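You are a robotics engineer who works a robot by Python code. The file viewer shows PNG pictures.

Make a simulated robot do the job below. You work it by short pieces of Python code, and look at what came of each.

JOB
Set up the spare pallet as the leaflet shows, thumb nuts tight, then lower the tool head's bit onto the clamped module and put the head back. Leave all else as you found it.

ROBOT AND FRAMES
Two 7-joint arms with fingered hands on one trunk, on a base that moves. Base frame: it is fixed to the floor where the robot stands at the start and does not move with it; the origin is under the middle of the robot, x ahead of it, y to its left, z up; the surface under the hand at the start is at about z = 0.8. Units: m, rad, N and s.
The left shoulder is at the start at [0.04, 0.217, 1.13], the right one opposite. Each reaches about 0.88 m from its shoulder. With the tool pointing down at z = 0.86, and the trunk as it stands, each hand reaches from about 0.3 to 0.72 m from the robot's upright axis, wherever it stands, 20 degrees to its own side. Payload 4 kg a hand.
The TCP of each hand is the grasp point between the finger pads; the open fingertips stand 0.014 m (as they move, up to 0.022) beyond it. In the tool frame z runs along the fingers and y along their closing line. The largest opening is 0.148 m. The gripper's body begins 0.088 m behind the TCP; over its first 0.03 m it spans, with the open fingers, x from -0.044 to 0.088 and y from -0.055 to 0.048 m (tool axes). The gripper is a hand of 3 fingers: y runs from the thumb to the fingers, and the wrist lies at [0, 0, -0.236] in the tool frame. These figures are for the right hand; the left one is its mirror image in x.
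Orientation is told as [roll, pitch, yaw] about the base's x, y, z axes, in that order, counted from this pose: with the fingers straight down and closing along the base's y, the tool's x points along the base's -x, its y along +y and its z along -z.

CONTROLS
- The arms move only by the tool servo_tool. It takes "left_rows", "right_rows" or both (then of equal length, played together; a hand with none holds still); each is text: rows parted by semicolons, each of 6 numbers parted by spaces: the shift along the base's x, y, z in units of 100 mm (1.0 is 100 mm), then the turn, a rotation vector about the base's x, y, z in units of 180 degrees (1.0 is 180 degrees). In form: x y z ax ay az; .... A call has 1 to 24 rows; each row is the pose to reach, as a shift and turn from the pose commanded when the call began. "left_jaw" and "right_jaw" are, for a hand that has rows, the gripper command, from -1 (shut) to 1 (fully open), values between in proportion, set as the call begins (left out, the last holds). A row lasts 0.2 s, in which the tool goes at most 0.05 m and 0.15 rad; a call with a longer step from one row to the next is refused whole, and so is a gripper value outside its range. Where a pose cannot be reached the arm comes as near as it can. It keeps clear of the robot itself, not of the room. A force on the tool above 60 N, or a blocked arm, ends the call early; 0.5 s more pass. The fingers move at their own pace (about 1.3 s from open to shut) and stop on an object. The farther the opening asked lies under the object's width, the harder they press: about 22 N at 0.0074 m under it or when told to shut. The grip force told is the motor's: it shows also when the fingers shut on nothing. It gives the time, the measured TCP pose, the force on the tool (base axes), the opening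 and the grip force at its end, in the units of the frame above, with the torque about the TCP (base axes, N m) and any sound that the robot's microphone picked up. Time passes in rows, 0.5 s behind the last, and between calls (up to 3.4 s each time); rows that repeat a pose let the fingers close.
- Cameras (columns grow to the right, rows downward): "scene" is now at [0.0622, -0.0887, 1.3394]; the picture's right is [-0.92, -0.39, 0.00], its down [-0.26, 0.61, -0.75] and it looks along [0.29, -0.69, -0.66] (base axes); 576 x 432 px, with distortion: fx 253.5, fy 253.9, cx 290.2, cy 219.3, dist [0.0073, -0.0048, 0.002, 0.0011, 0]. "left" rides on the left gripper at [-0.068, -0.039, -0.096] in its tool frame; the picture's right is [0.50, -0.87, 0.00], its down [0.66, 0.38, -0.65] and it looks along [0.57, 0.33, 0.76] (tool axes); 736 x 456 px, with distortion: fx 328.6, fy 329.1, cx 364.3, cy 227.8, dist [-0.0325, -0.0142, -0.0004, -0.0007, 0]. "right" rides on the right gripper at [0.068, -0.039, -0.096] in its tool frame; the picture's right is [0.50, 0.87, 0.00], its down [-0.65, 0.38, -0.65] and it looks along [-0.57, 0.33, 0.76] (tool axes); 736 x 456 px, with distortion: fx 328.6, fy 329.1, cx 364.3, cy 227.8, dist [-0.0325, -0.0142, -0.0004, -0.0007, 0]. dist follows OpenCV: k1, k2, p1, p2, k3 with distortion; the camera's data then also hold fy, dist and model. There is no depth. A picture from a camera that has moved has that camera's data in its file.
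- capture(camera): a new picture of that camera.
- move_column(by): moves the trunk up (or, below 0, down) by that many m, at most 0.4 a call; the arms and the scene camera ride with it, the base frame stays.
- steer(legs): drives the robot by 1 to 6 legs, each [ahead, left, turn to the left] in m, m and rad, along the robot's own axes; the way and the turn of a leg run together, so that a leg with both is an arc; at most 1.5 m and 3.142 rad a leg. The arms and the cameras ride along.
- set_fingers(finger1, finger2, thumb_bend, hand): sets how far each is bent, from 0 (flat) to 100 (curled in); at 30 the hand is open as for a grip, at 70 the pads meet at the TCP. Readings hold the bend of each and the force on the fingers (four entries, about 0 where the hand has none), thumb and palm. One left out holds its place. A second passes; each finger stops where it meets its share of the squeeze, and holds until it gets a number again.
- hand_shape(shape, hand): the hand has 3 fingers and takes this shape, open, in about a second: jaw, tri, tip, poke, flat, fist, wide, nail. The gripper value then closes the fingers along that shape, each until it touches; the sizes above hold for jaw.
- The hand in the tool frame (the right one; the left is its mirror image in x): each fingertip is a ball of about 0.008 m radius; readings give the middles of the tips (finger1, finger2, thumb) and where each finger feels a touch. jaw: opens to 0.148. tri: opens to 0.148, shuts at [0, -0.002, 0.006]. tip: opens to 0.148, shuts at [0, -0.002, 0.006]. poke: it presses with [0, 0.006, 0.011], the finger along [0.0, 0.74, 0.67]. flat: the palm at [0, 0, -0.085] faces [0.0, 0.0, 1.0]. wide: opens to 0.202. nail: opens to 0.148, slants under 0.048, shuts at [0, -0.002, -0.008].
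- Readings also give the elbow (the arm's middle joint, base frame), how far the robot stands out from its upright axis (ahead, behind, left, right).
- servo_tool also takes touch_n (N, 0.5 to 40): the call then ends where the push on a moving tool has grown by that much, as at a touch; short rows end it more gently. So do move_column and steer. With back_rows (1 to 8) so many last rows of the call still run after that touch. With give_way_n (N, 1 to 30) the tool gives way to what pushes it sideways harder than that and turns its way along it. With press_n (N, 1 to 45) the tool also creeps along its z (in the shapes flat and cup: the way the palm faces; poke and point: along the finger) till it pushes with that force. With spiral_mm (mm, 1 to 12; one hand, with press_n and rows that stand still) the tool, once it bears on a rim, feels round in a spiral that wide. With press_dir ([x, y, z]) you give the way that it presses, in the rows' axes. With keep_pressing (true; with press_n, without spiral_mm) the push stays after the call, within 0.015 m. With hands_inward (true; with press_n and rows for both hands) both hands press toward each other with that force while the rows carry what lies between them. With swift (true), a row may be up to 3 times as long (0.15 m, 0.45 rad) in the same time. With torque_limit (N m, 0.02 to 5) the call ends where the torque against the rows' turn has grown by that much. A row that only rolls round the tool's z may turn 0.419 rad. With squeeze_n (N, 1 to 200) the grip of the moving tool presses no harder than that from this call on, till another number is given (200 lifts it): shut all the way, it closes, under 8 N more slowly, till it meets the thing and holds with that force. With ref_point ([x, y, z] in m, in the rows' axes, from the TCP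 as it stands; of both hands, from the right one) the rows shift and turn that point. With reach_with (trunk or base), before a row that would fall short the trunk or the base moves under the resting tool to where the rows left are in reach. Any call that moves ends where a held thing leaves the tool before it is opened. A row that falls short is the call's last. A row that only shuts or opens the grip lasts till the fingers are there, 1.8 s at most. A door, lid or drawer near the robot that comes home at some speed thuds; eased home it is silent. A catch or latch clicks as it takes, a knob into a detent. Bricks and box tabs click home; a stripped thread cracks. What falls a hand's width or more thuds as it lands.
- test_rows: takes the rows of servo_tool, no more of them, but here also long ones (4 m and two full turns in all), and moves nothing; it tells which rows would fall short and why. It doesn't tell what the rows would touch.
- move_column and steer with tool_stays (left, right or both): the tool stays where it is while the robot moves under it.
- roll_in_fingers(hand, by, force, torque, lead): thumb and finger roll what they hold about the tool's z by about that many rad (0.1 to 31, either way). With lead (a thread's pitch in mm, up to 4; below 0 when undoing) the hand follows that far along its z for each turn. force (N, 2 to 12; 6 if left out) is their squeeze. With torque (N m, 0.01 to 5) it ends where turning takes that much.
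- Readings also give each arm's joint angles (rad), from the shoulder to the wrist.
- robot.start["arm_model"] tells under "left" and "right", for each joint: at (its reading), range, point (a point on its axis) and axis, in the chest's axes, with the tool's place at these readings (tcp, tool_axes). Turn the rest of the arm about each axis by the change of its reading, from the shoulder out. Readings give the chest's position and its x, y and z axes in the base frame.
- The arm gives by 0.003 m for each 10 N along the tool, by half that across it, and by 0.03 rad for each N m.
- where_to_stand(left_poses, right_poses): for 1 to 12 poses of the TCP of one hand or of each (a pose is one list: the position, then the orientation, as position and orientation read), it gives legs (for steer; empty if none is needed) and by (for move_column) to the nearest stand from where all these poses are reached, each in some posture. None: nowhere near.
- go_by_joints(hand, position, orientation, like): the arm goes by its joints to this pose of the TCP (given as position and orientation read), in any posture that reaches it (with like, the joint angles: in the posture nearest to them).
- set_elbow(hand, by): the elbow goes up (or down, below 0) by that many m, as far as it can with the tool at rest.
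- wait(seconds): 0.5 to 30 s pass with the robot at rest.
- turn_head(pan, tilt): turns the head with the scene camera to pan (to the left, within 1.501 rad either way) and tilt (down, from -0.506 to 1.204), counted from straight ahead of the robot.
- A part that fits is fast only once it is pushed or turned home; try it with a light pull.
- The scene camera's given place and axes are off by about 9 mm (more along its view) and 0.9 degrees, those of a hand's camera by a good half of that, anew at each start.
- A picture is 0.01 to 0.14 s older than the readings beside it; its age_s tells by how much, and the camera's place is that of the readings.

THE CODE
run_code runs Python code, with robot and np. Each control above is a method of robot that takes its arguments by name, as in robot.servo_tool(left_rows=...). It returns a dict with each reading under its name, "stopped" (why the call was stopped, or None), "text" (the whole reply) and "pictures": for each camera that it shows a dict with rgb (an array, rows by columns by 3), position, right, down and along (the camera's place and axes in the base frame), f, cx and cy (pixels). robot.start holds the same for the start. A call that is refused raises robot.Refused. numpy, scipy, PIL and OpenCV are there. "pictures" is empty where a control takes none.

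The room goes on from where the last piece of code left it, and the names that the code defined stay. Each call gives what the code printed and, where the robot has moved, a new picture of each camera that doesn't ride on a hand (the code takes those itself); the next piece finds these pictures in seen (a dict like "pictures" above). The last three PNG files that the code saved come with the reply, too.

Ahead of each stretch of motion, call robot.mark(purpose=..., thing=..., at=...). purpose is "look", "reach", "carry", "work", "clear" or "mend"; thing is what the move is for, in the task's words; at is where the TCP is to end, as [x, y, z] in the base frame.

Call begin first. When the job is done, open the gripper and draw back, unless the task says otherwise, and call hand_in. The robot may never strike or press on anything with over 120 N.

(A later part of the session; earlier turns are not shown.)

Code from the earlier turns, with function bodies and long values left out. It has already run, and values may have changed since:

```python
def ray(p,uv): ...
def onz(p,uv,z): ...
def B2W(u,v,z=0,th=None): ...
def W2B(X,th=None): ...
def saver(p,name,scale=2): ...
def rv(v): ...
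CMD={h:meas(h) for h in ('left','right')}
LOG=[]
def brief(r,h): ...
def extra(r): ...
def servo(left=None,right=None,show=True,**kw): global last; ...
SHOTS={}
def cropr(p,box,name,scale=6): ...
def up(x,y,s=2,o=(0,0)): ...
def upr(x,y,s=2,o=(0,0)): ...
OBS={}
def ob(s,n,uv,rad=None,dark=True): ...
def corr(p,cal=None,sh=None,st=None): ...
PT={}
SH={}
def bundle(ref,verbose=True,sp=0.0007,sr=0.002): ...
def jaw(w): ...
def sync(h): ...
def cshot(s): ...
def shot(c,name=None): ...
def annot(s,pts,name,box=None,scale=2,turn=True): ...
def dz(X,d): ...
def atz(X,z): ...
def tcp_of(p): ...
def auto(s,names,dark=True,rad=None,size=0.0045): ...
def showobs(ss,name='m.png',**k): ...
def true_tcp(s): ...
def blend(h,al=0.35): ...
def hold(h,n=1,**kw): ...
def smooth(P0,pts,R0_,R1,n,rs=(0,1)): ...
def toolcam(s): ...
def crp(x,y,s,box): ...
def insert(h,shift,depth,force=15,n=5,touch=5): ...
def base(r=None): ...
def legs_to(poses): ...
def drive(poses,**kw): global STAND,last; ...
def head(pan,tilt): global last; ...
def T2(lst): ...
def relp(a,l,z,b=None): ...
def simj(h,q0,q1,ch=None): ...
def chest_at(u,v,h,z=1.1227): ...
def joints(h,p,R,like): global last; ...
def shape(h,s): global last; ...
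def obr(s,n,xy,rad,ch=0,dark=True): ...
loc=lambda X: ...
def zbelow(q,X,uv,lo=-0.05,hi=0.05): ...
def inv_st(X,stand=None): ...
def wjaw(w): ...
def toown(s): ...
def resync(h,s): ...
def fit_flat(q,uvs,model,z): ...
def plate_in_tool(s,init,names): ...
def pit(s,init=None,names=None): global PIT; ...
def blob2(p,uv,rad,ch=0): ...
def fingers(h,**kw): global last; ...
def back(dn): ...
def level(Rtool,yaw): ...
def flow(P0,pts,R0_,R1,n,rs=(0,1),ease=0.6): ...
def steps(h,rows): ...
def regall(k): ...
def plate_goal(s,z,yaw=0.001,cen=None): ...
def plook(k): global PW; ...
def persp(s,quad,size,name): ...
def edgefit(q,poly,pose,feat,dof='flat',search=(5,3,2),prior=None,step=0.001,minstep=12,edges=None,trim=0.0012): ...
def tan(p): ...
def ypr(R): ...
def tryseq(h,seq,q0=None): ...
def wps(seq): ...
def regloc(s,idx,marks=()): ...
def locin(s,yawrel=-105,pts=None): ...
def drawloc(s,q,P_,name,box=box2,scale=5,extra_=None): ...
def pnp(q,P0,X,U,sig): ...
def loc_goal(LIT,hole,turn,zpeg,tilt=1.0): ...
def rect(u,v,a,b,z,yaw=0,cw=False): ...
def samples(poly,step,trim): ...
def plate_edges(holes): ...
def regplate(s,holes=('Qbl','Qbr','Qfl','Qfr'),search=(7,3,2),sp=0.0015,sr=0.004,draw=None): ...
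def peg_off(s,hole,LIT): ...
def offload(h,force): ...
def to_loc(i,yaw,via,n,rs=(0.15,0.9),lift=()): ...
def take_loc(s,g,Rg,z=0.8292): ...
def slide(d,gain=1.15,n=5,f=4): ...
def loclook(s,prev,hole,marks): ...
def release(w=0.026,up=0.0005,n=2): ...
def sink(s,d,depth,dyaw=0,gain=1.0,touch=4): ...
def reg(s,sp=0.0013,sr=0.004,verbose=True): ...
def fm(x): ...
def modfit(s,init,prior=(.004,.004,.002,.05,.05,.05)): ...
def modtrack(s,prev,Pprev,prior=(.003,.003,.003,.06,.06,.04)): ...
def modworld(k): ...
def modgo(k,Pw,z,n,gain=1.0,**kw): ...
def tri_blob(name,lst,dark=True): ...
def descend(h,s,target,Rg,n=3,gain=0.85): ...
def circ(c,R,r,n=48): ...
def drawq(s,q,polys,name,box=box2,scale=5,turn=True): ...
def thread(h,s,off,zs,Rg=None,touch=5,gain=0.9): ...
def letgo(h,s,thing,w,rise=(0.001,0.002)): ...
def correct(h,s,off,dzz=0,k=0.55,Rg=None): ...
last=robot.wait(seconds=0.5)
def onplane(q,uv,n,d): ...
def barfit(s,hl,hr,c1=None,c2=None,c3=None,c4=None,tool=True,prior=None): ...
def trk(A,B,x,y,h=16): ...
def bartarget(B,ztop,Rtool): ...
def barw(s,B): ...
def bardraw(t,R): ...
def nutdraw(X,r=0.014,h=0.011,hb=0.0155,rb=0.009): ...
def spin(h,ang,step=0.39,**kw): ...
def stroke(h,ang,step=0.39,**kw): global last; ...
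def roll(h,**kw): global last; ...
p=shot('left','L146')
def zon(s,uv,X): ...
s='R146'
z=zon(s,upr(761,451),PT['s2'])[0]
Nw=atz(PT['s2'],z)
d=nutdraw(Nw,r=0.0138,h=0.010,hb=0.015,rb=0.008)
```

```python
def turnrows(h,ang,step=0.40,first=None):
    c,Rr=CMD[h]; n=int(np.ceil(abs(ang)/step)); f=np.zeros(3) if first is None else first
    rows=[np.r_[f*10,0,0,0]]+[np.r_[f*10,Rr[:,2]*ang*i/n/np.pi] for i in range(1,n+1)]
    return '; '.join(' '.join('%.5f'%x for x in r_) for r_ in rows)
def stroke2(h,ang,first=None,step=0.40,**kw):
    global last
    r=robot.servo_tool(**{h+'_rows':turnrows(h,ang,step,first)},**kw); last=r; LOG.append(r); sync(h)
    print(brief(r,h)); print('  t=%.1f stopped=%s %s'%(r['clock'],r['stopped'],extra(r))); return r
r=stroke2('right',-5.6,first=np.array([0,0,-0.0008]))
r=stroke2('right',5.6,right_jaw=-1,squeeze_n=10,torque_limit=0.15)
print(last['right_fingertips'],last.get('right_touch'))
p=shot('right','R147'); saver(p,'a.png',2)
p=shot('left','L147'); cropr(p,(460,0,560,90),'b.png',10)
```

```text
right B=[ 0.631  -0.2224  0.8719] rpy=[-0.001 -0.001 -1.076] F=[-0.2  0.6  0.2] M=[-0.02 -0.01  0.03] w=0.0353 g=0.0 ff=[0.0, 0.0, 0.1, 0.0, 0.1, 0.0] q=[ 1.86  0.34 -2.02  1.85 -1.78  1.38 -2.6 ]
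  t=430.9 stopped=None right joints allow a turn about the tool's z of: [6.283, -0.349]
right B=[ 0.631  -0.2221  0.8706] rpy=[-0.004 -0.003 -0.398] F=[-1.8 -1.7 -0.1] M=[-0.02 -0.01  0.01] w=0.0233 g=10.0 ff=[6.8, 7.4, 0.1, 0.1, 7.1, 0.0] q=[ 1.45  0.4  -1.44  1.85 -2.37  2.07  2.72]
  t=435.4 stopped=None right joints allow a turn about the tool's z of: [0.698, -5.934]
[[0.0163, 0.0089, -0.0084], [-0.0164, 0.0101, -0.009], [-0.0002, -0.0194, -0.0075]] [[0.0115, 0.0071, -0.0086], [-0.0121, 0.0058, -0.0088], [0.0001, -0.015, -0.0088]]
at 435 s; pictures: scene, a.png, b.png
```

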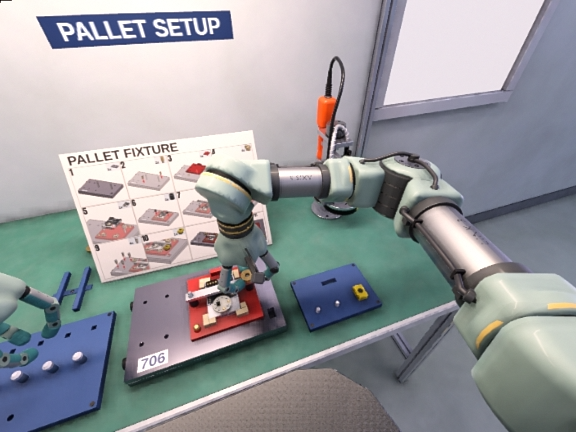

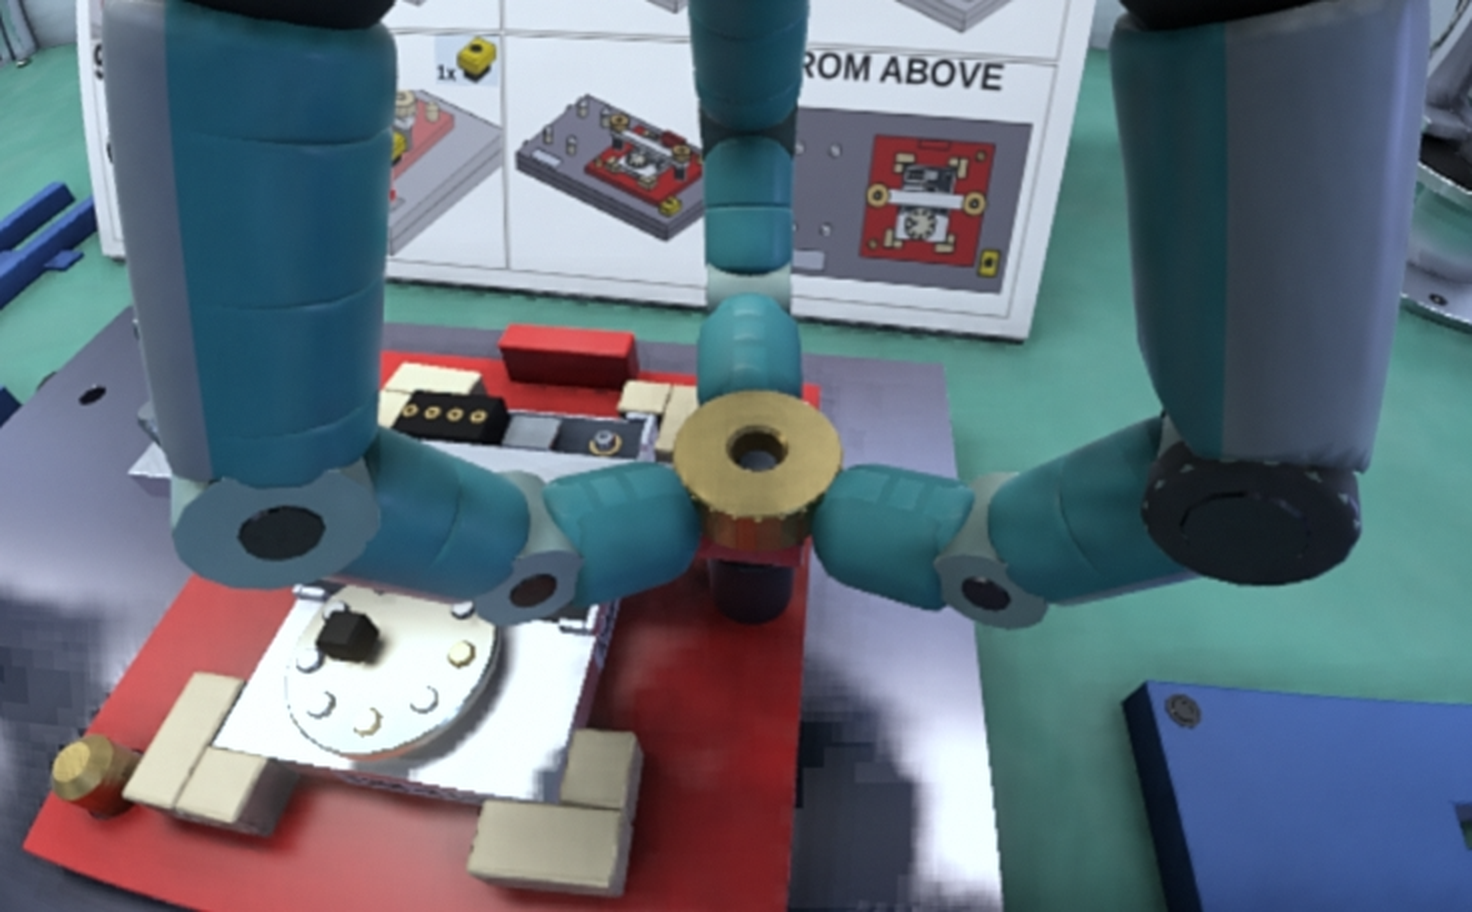

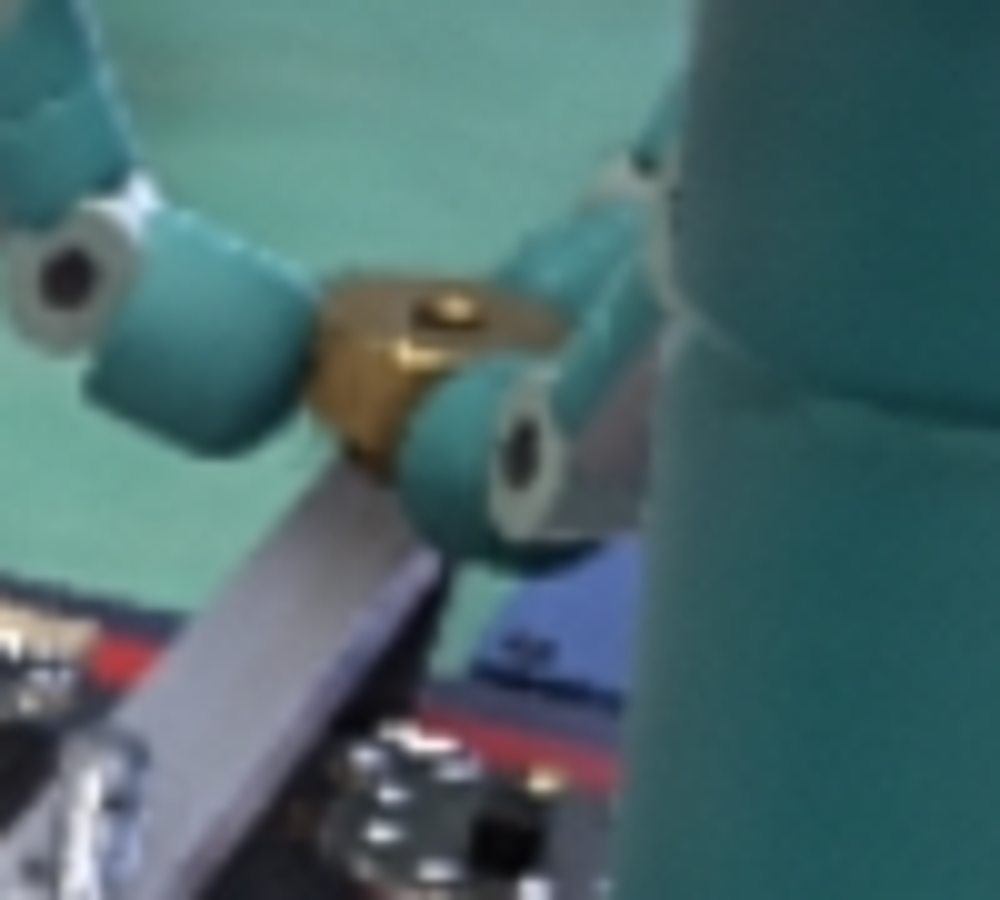

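```python
s='R147'; ob(s,'RbL',upr(1184,710),10); reg(s,verbose=False); regplate(s,holes=()); print(s,zon(s,upr(757,447),PT['s2']),W2B(true_tcp(s)[0]))
for k in range(3):
    r=stroke2('right',-5.6,right_jaw=jaw(0.036))
    r=stroke2('right',5.6,right_jaw=-1,squeeze_n=10,torque_limit=0.15)
    if r['stopped']: break
print(last['right_fingertips'],last.get('right_touch'))
p=shot('right','R148'); saver(p,'a.png',2)
p=shot('left','L148'); cropr(p,(460,0,560,90),'b.png',10)
```

```text
R147 shift [-2.4 -0.1  1.2 -2.7  1.8 -2.7] edges [73] of 73 med 0.17 {'RbL': [-0.2, 0.0]}
R147 (np.float64(0.8850177350269122), np.float64(0.0004357367339632914)) [ 0.6289 -0.2232  0.8703]
right B=[ 0.6297 -0.221   0.8709] rpy=[ 0.    -0.003 -1.072] F=[-0.7 -1.7 -0.5] M=[-0.01 -0.01 -0.02] w=0.0345 g=0.1 ff=[0.0, 0.0, 0.1, 0.1, 0.0, 0.0] q=[ 1.88  0.33 -2.02  1.85 -1.76  1.38 -2.61]
  t=439.8 stopped=None right joints allow a turn about the tool's z of: [6.283, -0.349]
right B=[ 0.6299 -0.2204  0.871 ] rpy=[ 0.001 -0.002 -0.397] F=[-2.4  0.3 -0.5] M=[-0.01 -0.03  0.03] w=0.0237 g=9.2 ff=[6.1, 6.7, 0.1, 0.0, 5.4, 0.0] q=[ 1.45  0.4  -1.45  1.86 -2.36  2.05  2.72]
  t=443.9 stopped=None right joints allow a turn about the tool's z of: [0.698, -5.934]
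right B=[ 0.6292 -0.2207  0.8712] rpy=[ 0.002 -0.001 -1.079] F=[-0.4  0.2 -0.6] M=[-0.01 -0.02 -0.01] w=0.0358 g=0.0 ff=[0.1, 0.1, 0.0, 0.1, 0.1, 0.0] q=[ 1.87  0.33 -2.03  1.86 -1.77  1.36 -2.59]
  t=448.3 stopped=None right joints allow a turn about the tool's z of: [6.283, -0.349]
right B=[ 0.6273 -0.2244  0.8707] rpy=[0.004 0.004 1.232] F=[-1.7 -3.4  1.5] M=[ 0.04 -0.02  0.14] w=0.0240 g=10.1 ff=[7.3, 11.1, 0.0, 0.0, 8.0, 0.0] q=[ 1.63  0.4  -1.7   1.86 -2.09  1.75  1.25]
  t=451.7 stopped=stopped in row 12 (right hand): the torque grew by the amount asked; the commanded pose is now the measured one right joints allow a turn about the tool's z of: [2.269, -4.363] | stopped in row 12 (right hand): the torque grew by the amount asked; the commanded pose is now the measured one
[[0.0152, 0.0086, -0.0088], [-0.0162, 0.0113, -0.0089], [0.0014, -0.0204, -0.0091]] [[0.01, 0.0064, -0.0088], [-0.0118, 0.0071, -0.0092], [-0.0004, -0.0148, -0.0095]]
at 452 s; pictures: scene, a.png, b.png
```

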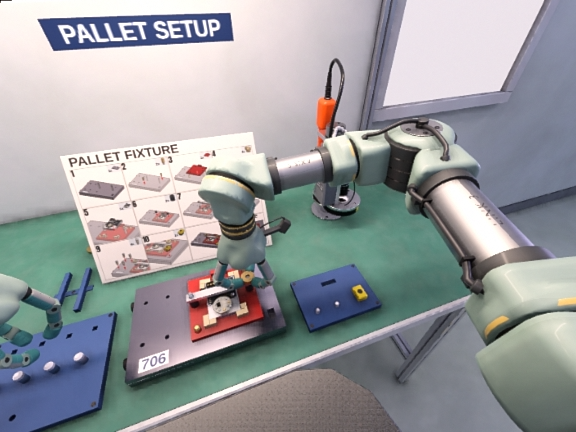

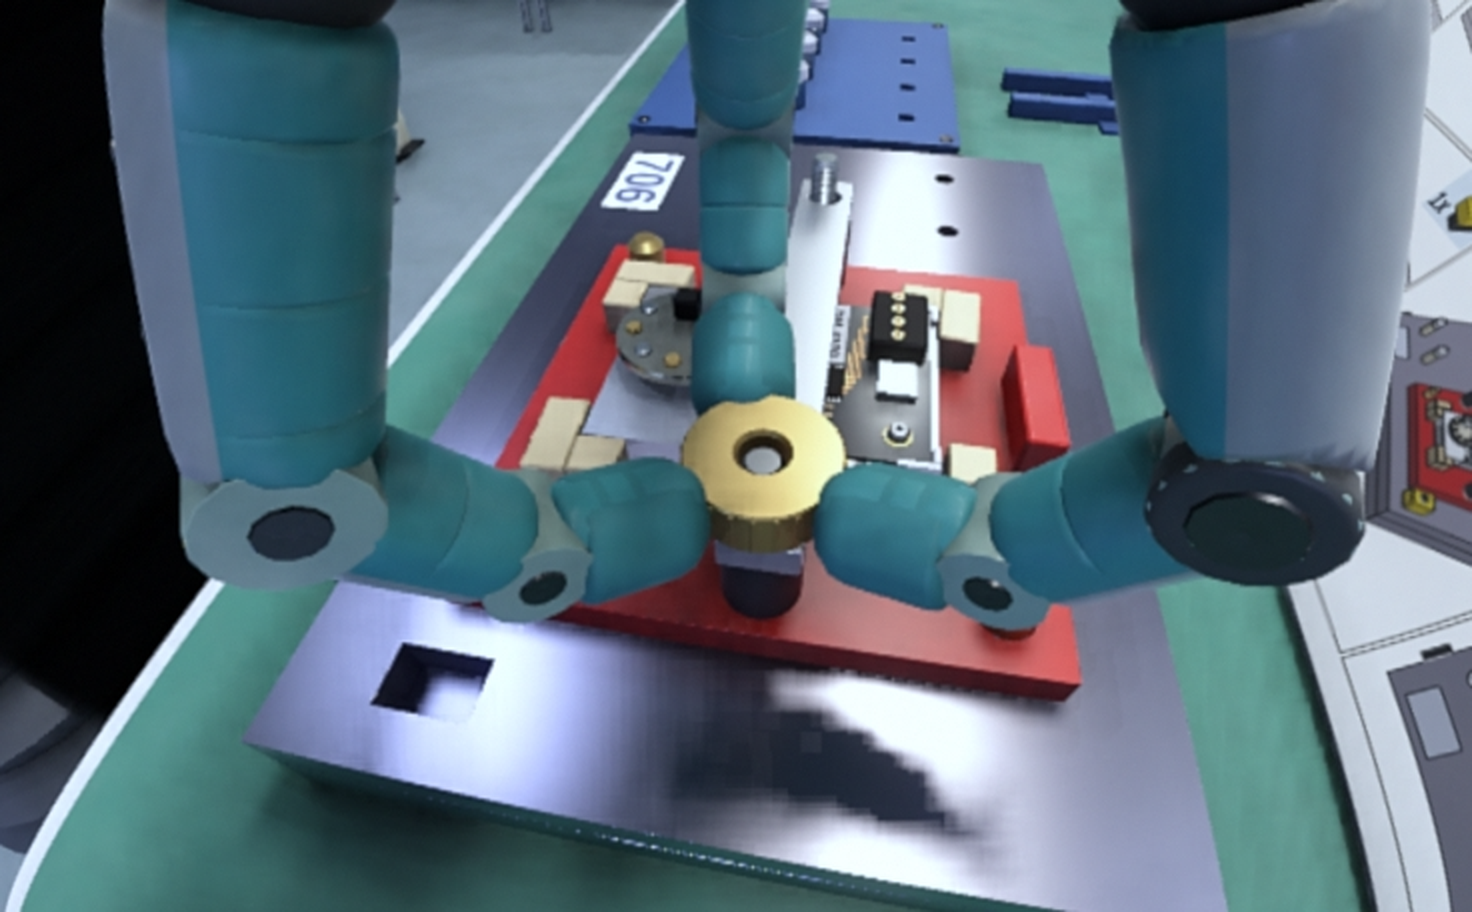

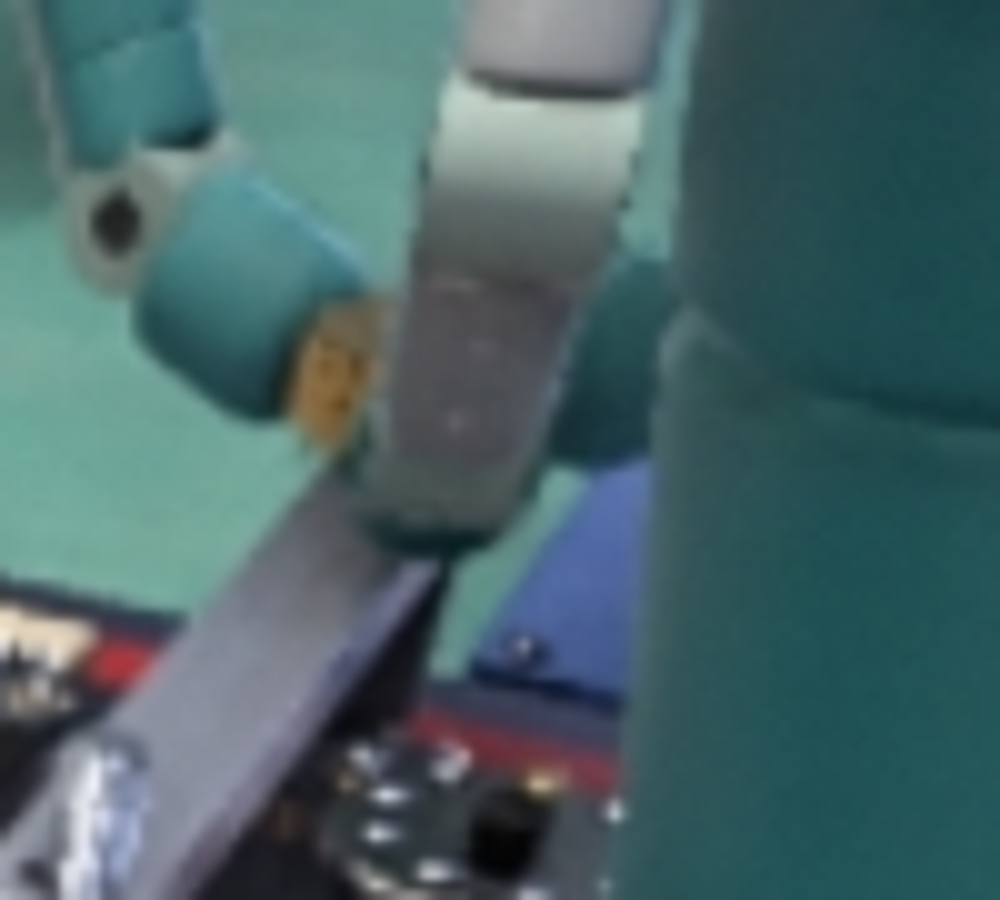

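```python
r=stroke2('right',1.4,step=0.08,right_jaw=-1,squeeze_n=22,torque_limit=0.35)
print(last['right_fingertips'],last.get('right_touch'))
p=shot('right','R149'); saver(p,'a.png',2)
cropr(SHOTS['R148'],(330,190,435,285),'b.png',10); cropr(p,(330,190,435,285),'c.png',10)
```

```text
right B=[ 0.6301 -0.2238  0.869 ] rpy=[ 0.    -0.004 -0.156] F=[ 5.2 -2.4  0. ] M=[0.12 0.07 0.25] w=0.0216 g=21.9 ff=[25.3, 20.1, 0.1, 0.0, 18.5, 0.1] q=[ 1.49  0.41 -1.51  1.86 -2.29  1.98  2.52]
  t=458.5 stopped=None right joints allow a turn about the tool's z of: [0.873, -5.76]
[[0.0189, 0.007, -0.0083], [-0.0164, 0.0044, -0.0092], [0.0002, -0.0184, -0.0104]] [[0.015, 0.0055, -0.0082], [-0.013, 0.0037, -0.009], [0.0014, -0.0125, -0.0081]]
at 459 s; pictures: scene, a.png, b.png, c.png
```

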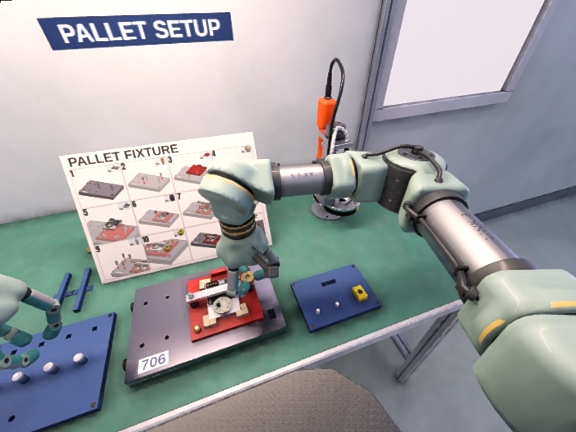

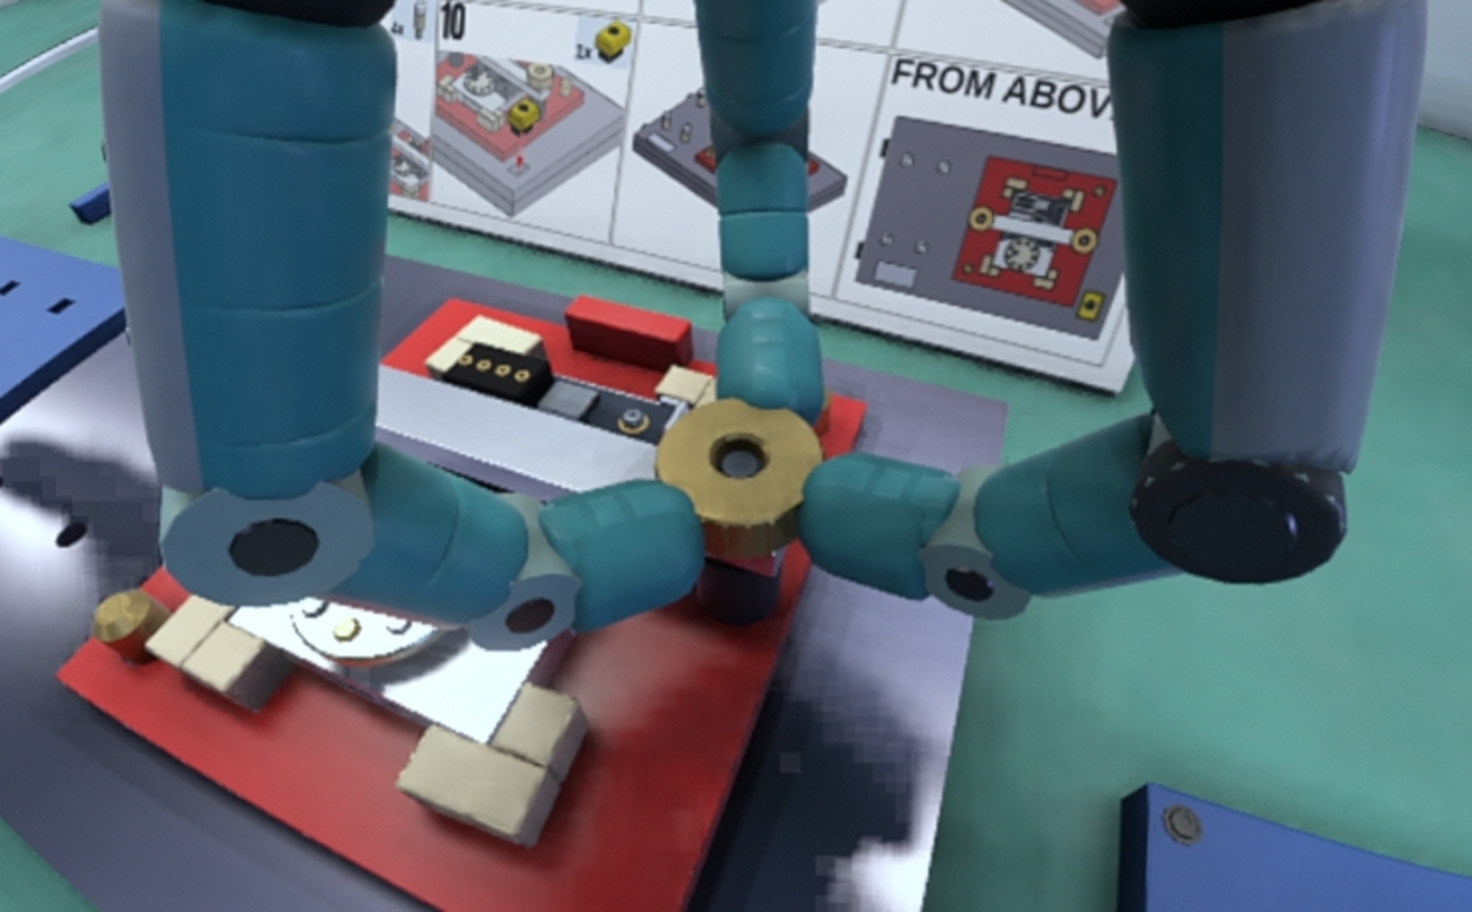

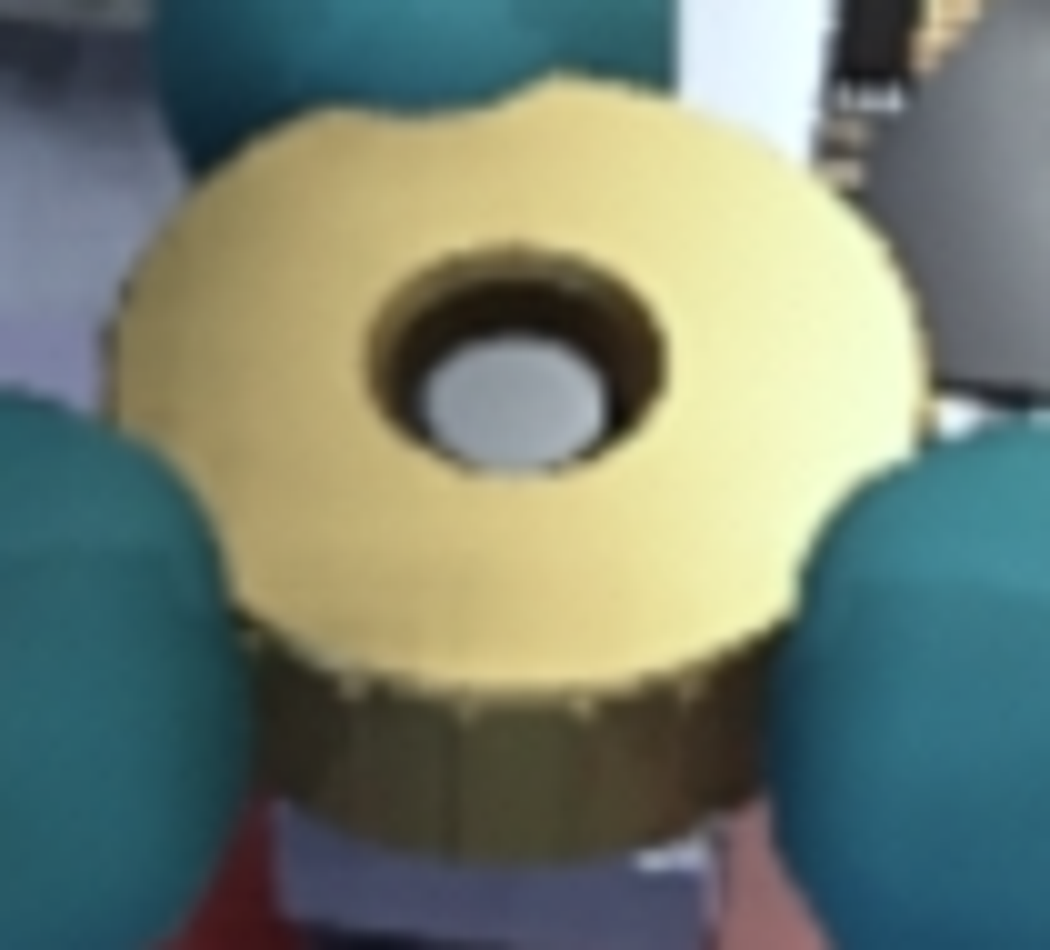

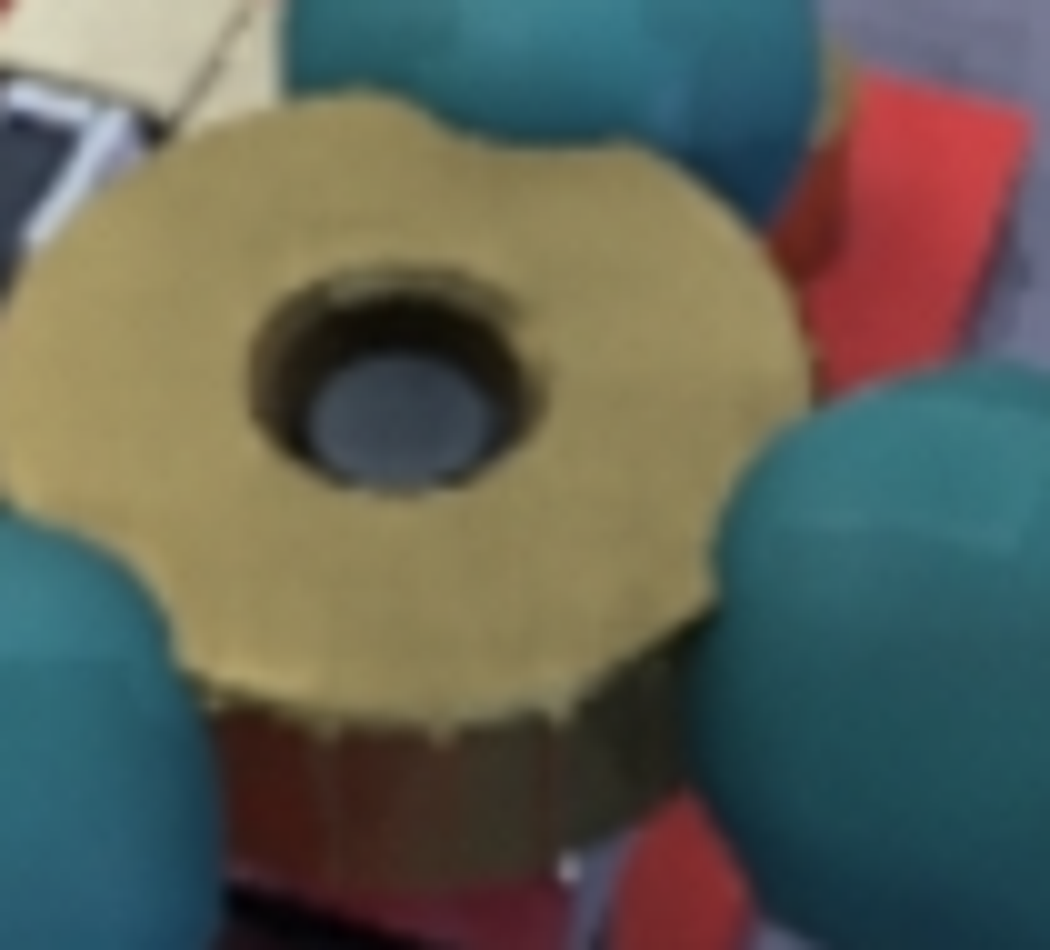

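```python
r=stroke2('right',0.7,step=0.08,first=B2W(0.0008,-0.0004,0.0003),torque_limit=0.25)
print(last['right_fingertips'],last.get('right_touch'))
p=shot('right','R150'); saver(p,'a.png',2)
cropr(p,(330,190,435,285),'c.png',10)
```

```text
right B=[ 0.6267 -0.2234  0.87  ] rpy=[-0.01   0.002 -0.849] F=[-7.7 -1.2 -0.4] M=[-0.04 -0.16  0.3 ] w=0.0215 g=22.0 ff=[33.3, 24.5, 0.1, 0.1, 8.6, 0.0] q=[ 1.35  0.38 -1.31  1.85 -2.54  2.26  3.04]
  t=461.2 stopped=None right joints allow a turn about the tool's z of: [0.175, -6.283]
[[0.017, 0.001, -0.0109], [-0.0161, 0.0135, -0.009], [-0.0006, -0.0166, -0.0109]] [[0.0117, 0.0018, -0.0089], [-0.0116, 0.0113, -0.0084], [-0.0001, -0.0112, -0.0079]]
at 461 s; pictures: scene, a.png, c.png
```

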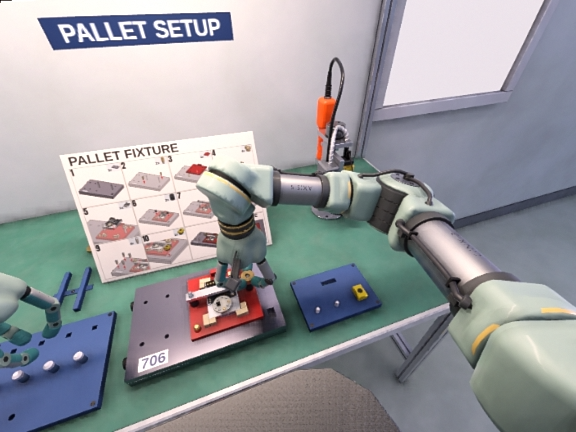

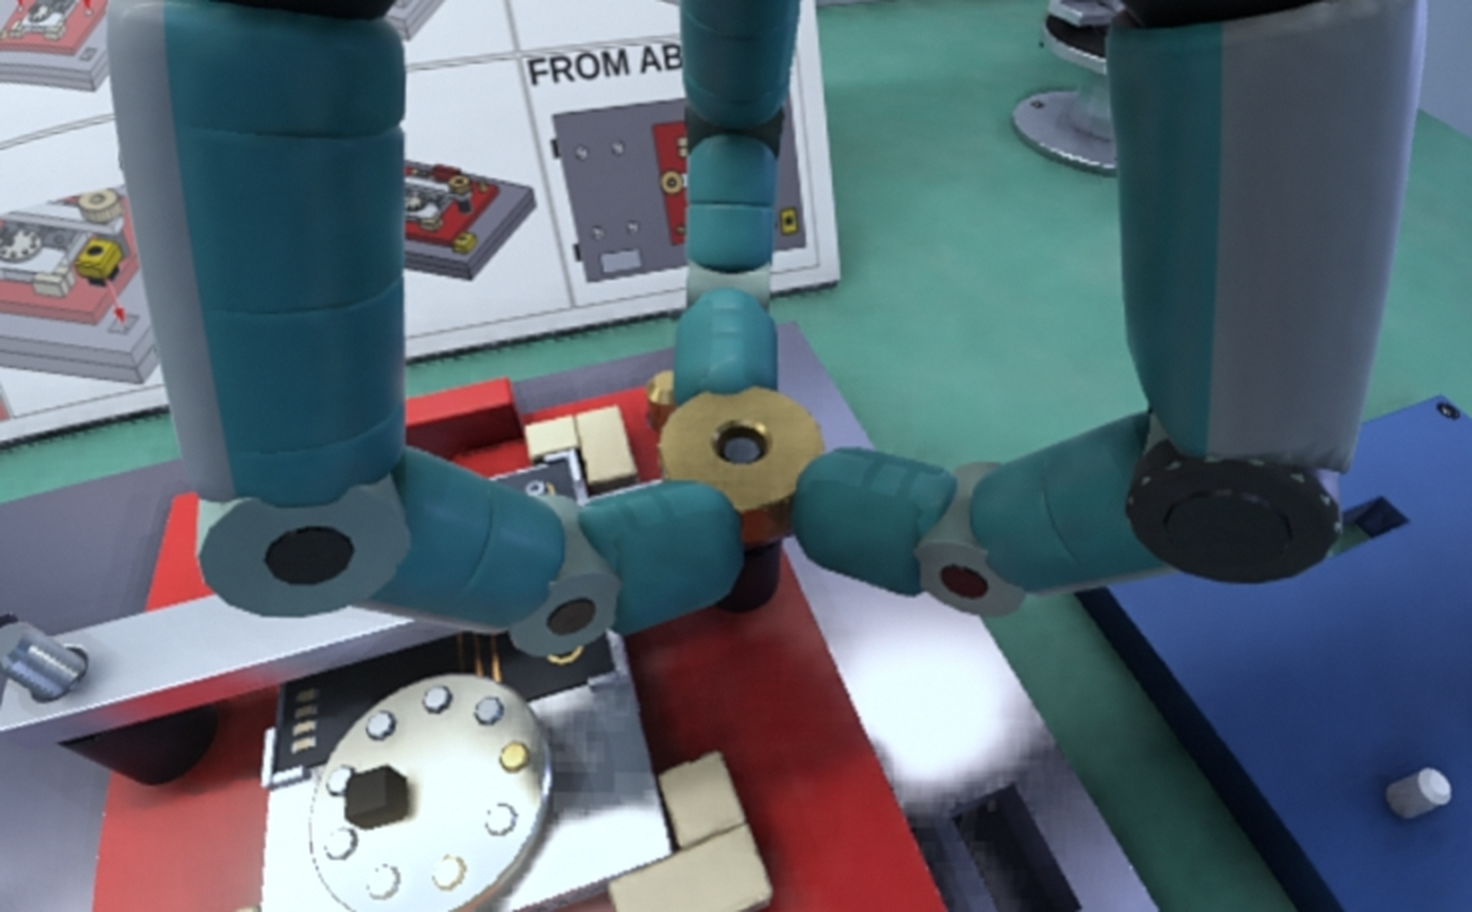

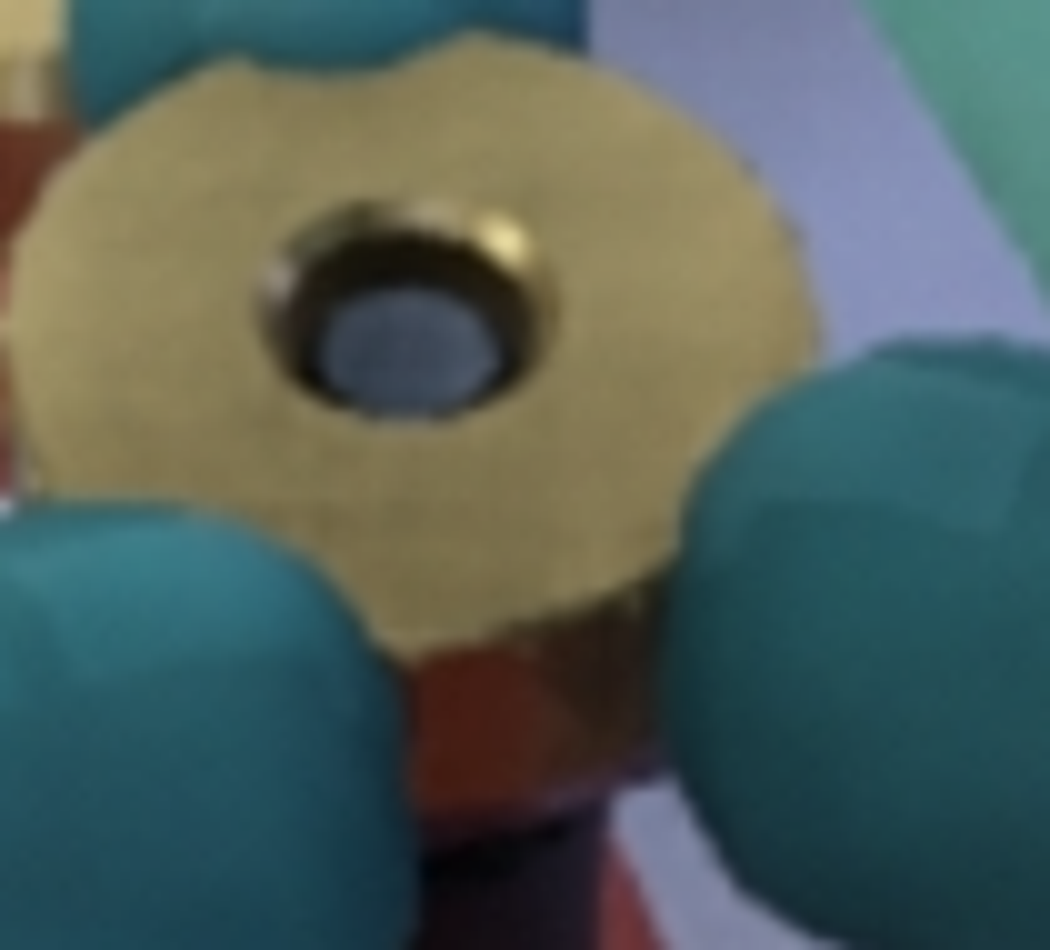

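```python
for s,obs in [('R148',{'A':upr(945,179),'B':upr(948,231)}),('R149',{'RbL':upr(1183,825)}),('R150',{'RbL':upr(1448,410)})]:
    for n,uv in obs.items():
        OBS[(s,n)]=uv
    if s=='R150': OBS.pop((s,'RbL')); 
    if s!='R150': reg(s,verbose=False)
    regplate(s,holes=())
o=(330,190)
for s,cen,sp in [('R148',(515,360),[(352,690),(467,710),(583,707),(690,690)]),('R149',(398,378),[(215,702),(328,730),(443,740),(557,720)]),('R150',(408,308),[(625,600)])]:
    z=zon(s,crp(*cen,10,o),PT['s2']); q=cshot(s); C=onz(q,crp(*cen,10,o),z[0])
    an=[]
    for xy in sp:
        d=W2B(onz(q,crp(*xy,10,o),z[0]-0.0008)-C); an.append((round(np.degrees(np.arctan2(d[1],d[0]))%360,1),round(np.hypot(d[0],d[1])*1000,1)))
    print(s,z,an,W2B(true_tcp(s)[0]))
cropr(SHOTS['R150'],(335,215,415,280),'a.png',14)
```

```text
R148 shift [-0.3 -0.7  1.  -0.6  0.4 -4.2] edges [99] of 100 med 0.26 {'A': [0.5, -0.2], 'B': [0.5, -0.1]}
R149 shift [-1.9  0.8  1.5 -7.3  2.1 -3. ] edges [86] of 94 med 0.21 {'RbL': [-0.2, 0.2]}
R150 shift [-2.   0.8  0.7  1.8  2.6 -2.3] edges [55] of 56 med 0.16 
R148 (np.float64(0.8822416639978841), np.float64(0.00028097335653919406)) [(np.float64(257.7), np.float64(14.1)), (np.float64(272.8), np.float64(14.0)), (np.float64(287.8), np.float64(13.9)), (np.float64(301.9), np.float64(14.2))] [ 0.6279 -0.2248  0.8708]
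R149 (np.float64(0.8832542640579801), np.float64(0.0006655119948628447)) [(np.float64(176.7), np.float64(13.8)), (np.float64(192.0), np.float64(13.8)), (np.float64(206.6), np.float64(14.0)), (np.float64(221.3), np.float64(14.1))] [ 0.6299 -0.2248  0.8703]
R150 (np.float64(0.8836015279896272), np.float64(0.00037153500687190066)) [(np.float64(191.6), np.float64(13.5))] [ 0.6255 -0.2248  0.8703]
at 461 s; pictures: a.png
```

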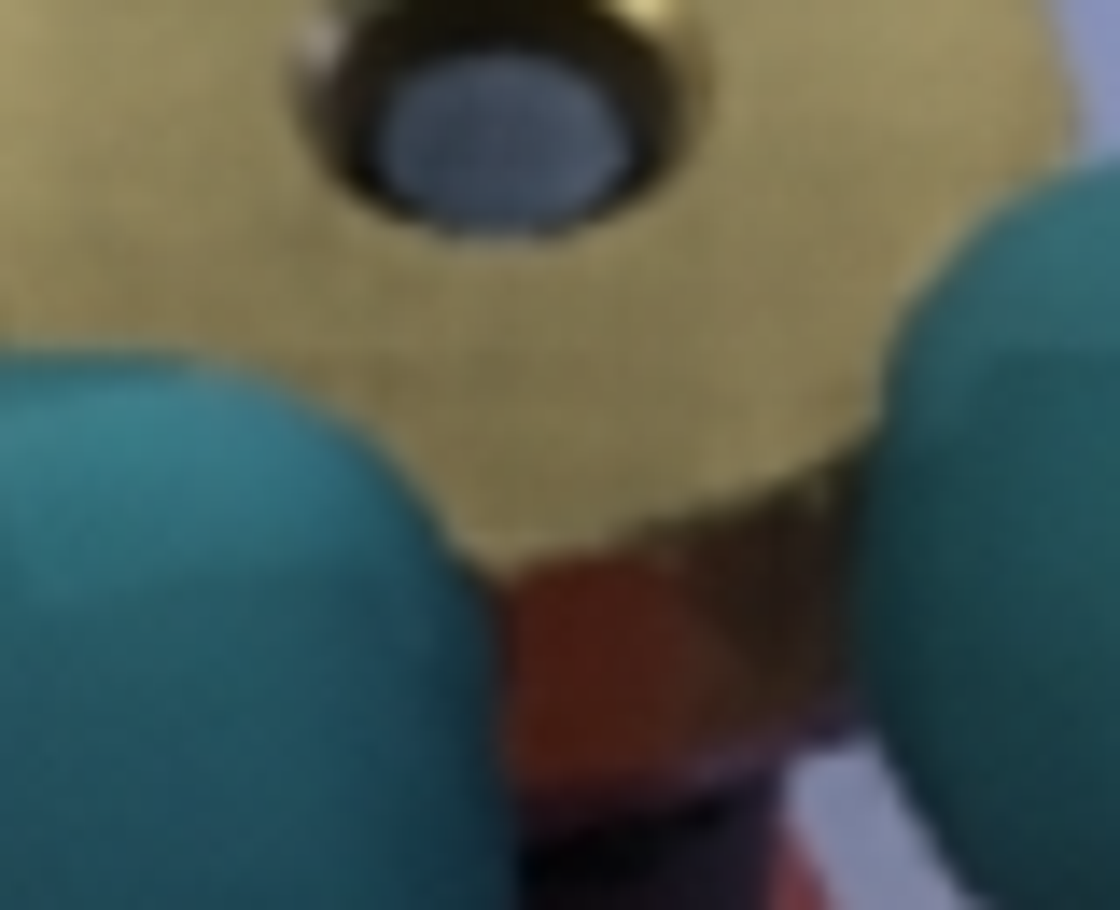

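```python
c,Rr=CMD['right']
robot.mark(purpose='clear',thing='thumb nut',at=list(map(float,dz(c,0.03))))
r=servo(right=[(c,Rr)],right_jaw=jaw(0.038))
p=shot('right','R151'); saver(p,'a.png',2)
cropr(p,(330,190,435,285),'c.png',10)
```

```text
right B=[ 0.6258 -0.2237  0.8688] rpy=[-0.013 -0.001 -0.842] F=[ 0.  -0.3 -0.4] M=[-0.01 -0.04 -0.02] w=0.0384 g=0.2 ff=[0.1, 0.1, 0.1, 0.1, 0.0, 0.0] q=[ 1.35  0.38 -1.31  1.86 -2.54  2.26  3.04]
  t=463.4 stopped=None right joints allow a turn about the tool's z of: [0.175, -6.283]
at 463 s; pictures: scene, a.png, c.png
```

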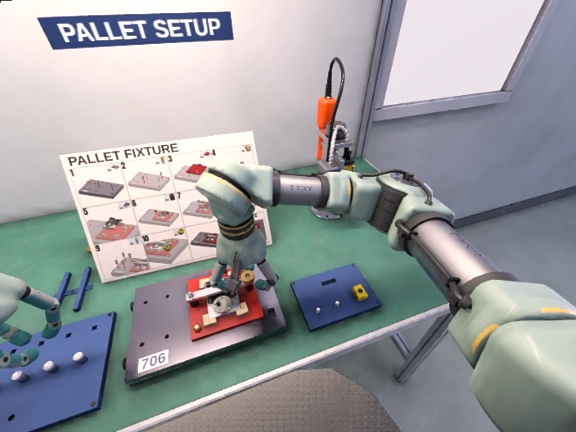

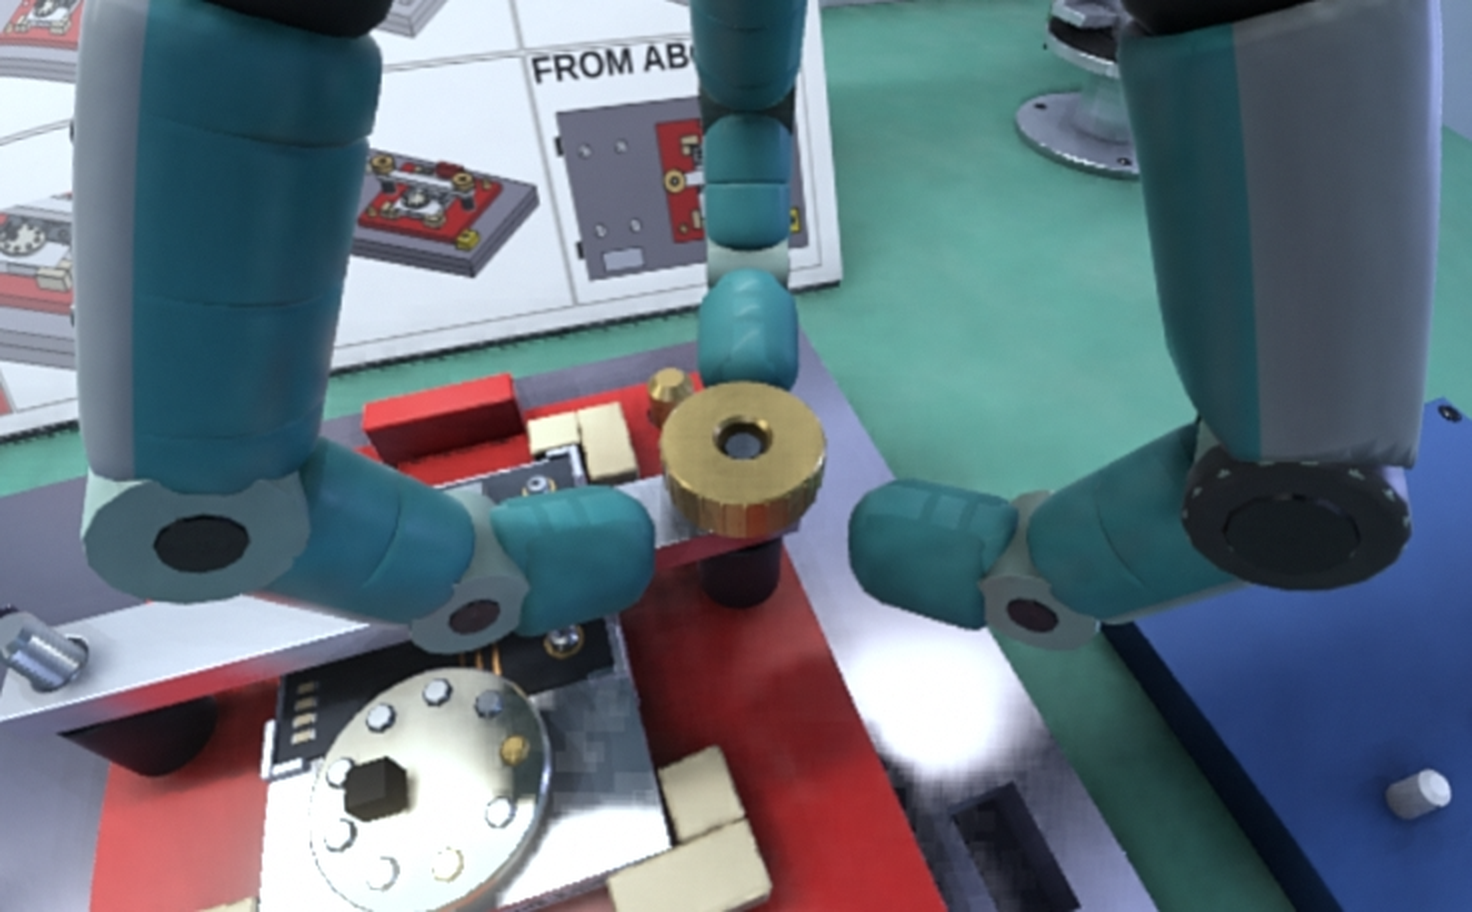

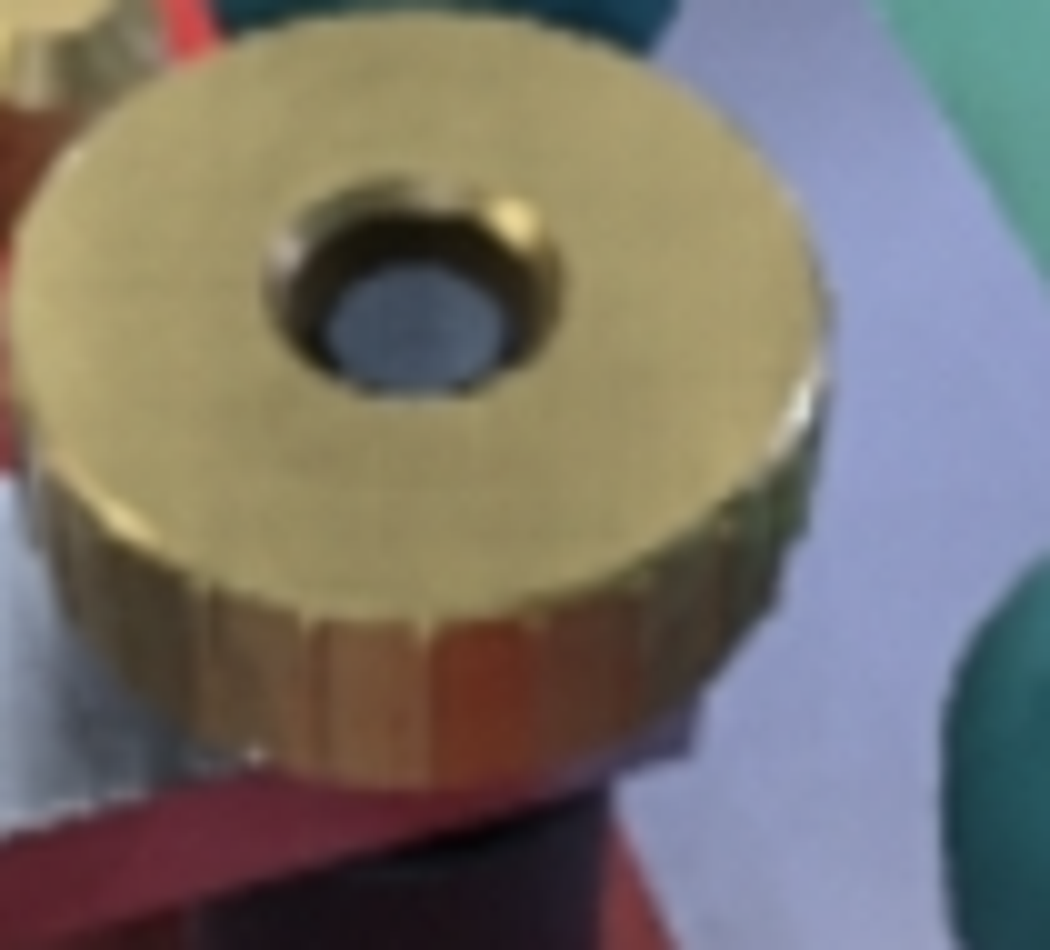

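```python
s='R151'; OBS[(s,'RbR')]=upr(1449,413); OBS[(s,'Tk3')]=upr(1040,106); reg(s,verbose=False); regplate(s,holes=())
def phase(s,cen,sp,S,o=(330,190),sc=10):
    z=zon(s,crp(*cen,sc,o),PT[S]); q=cshot(s); C=onz(q,crp(*cen,sc,o),z[0]); an=[]
    for xy in sp:
        d=W2B(onz(q,crp(*xy,sc,o),z[0]-0.0008)-C); an.append(round(np.degrees(np.arctan2(d[1],d[0]))%360,1))
    print(s,z,an,np.round(np.array(an)%15,1),W2B(true_tcp(s)[0]))
phase(s,(413,285),[(205,590),(310,620),(423,628),(535,615),(640,578),(727,525)],'s2')
```

```text
R151 shift [-2.5  0.2  0.   0.8  0.5 -0.9] edges [47] of 48 med 0.19 {'RbR': [-0.1, -0.2], 'Tk3': [2.0, 0.1]}
R151 (np.float64(0.8834293017383066), np.float64(0.00029602369703603585)) [np.float64(133.3), np.float64(147.9), np.float64(162.7), np.float64(177.6), np.float64(192.9), np.float64(207.7)] [13.3 12.9 12.7 12.6 12.9 12.7] [ 0.6249 -0.2244  0.8698]
at 463 s; pictures: none, as the robot has not moved
```

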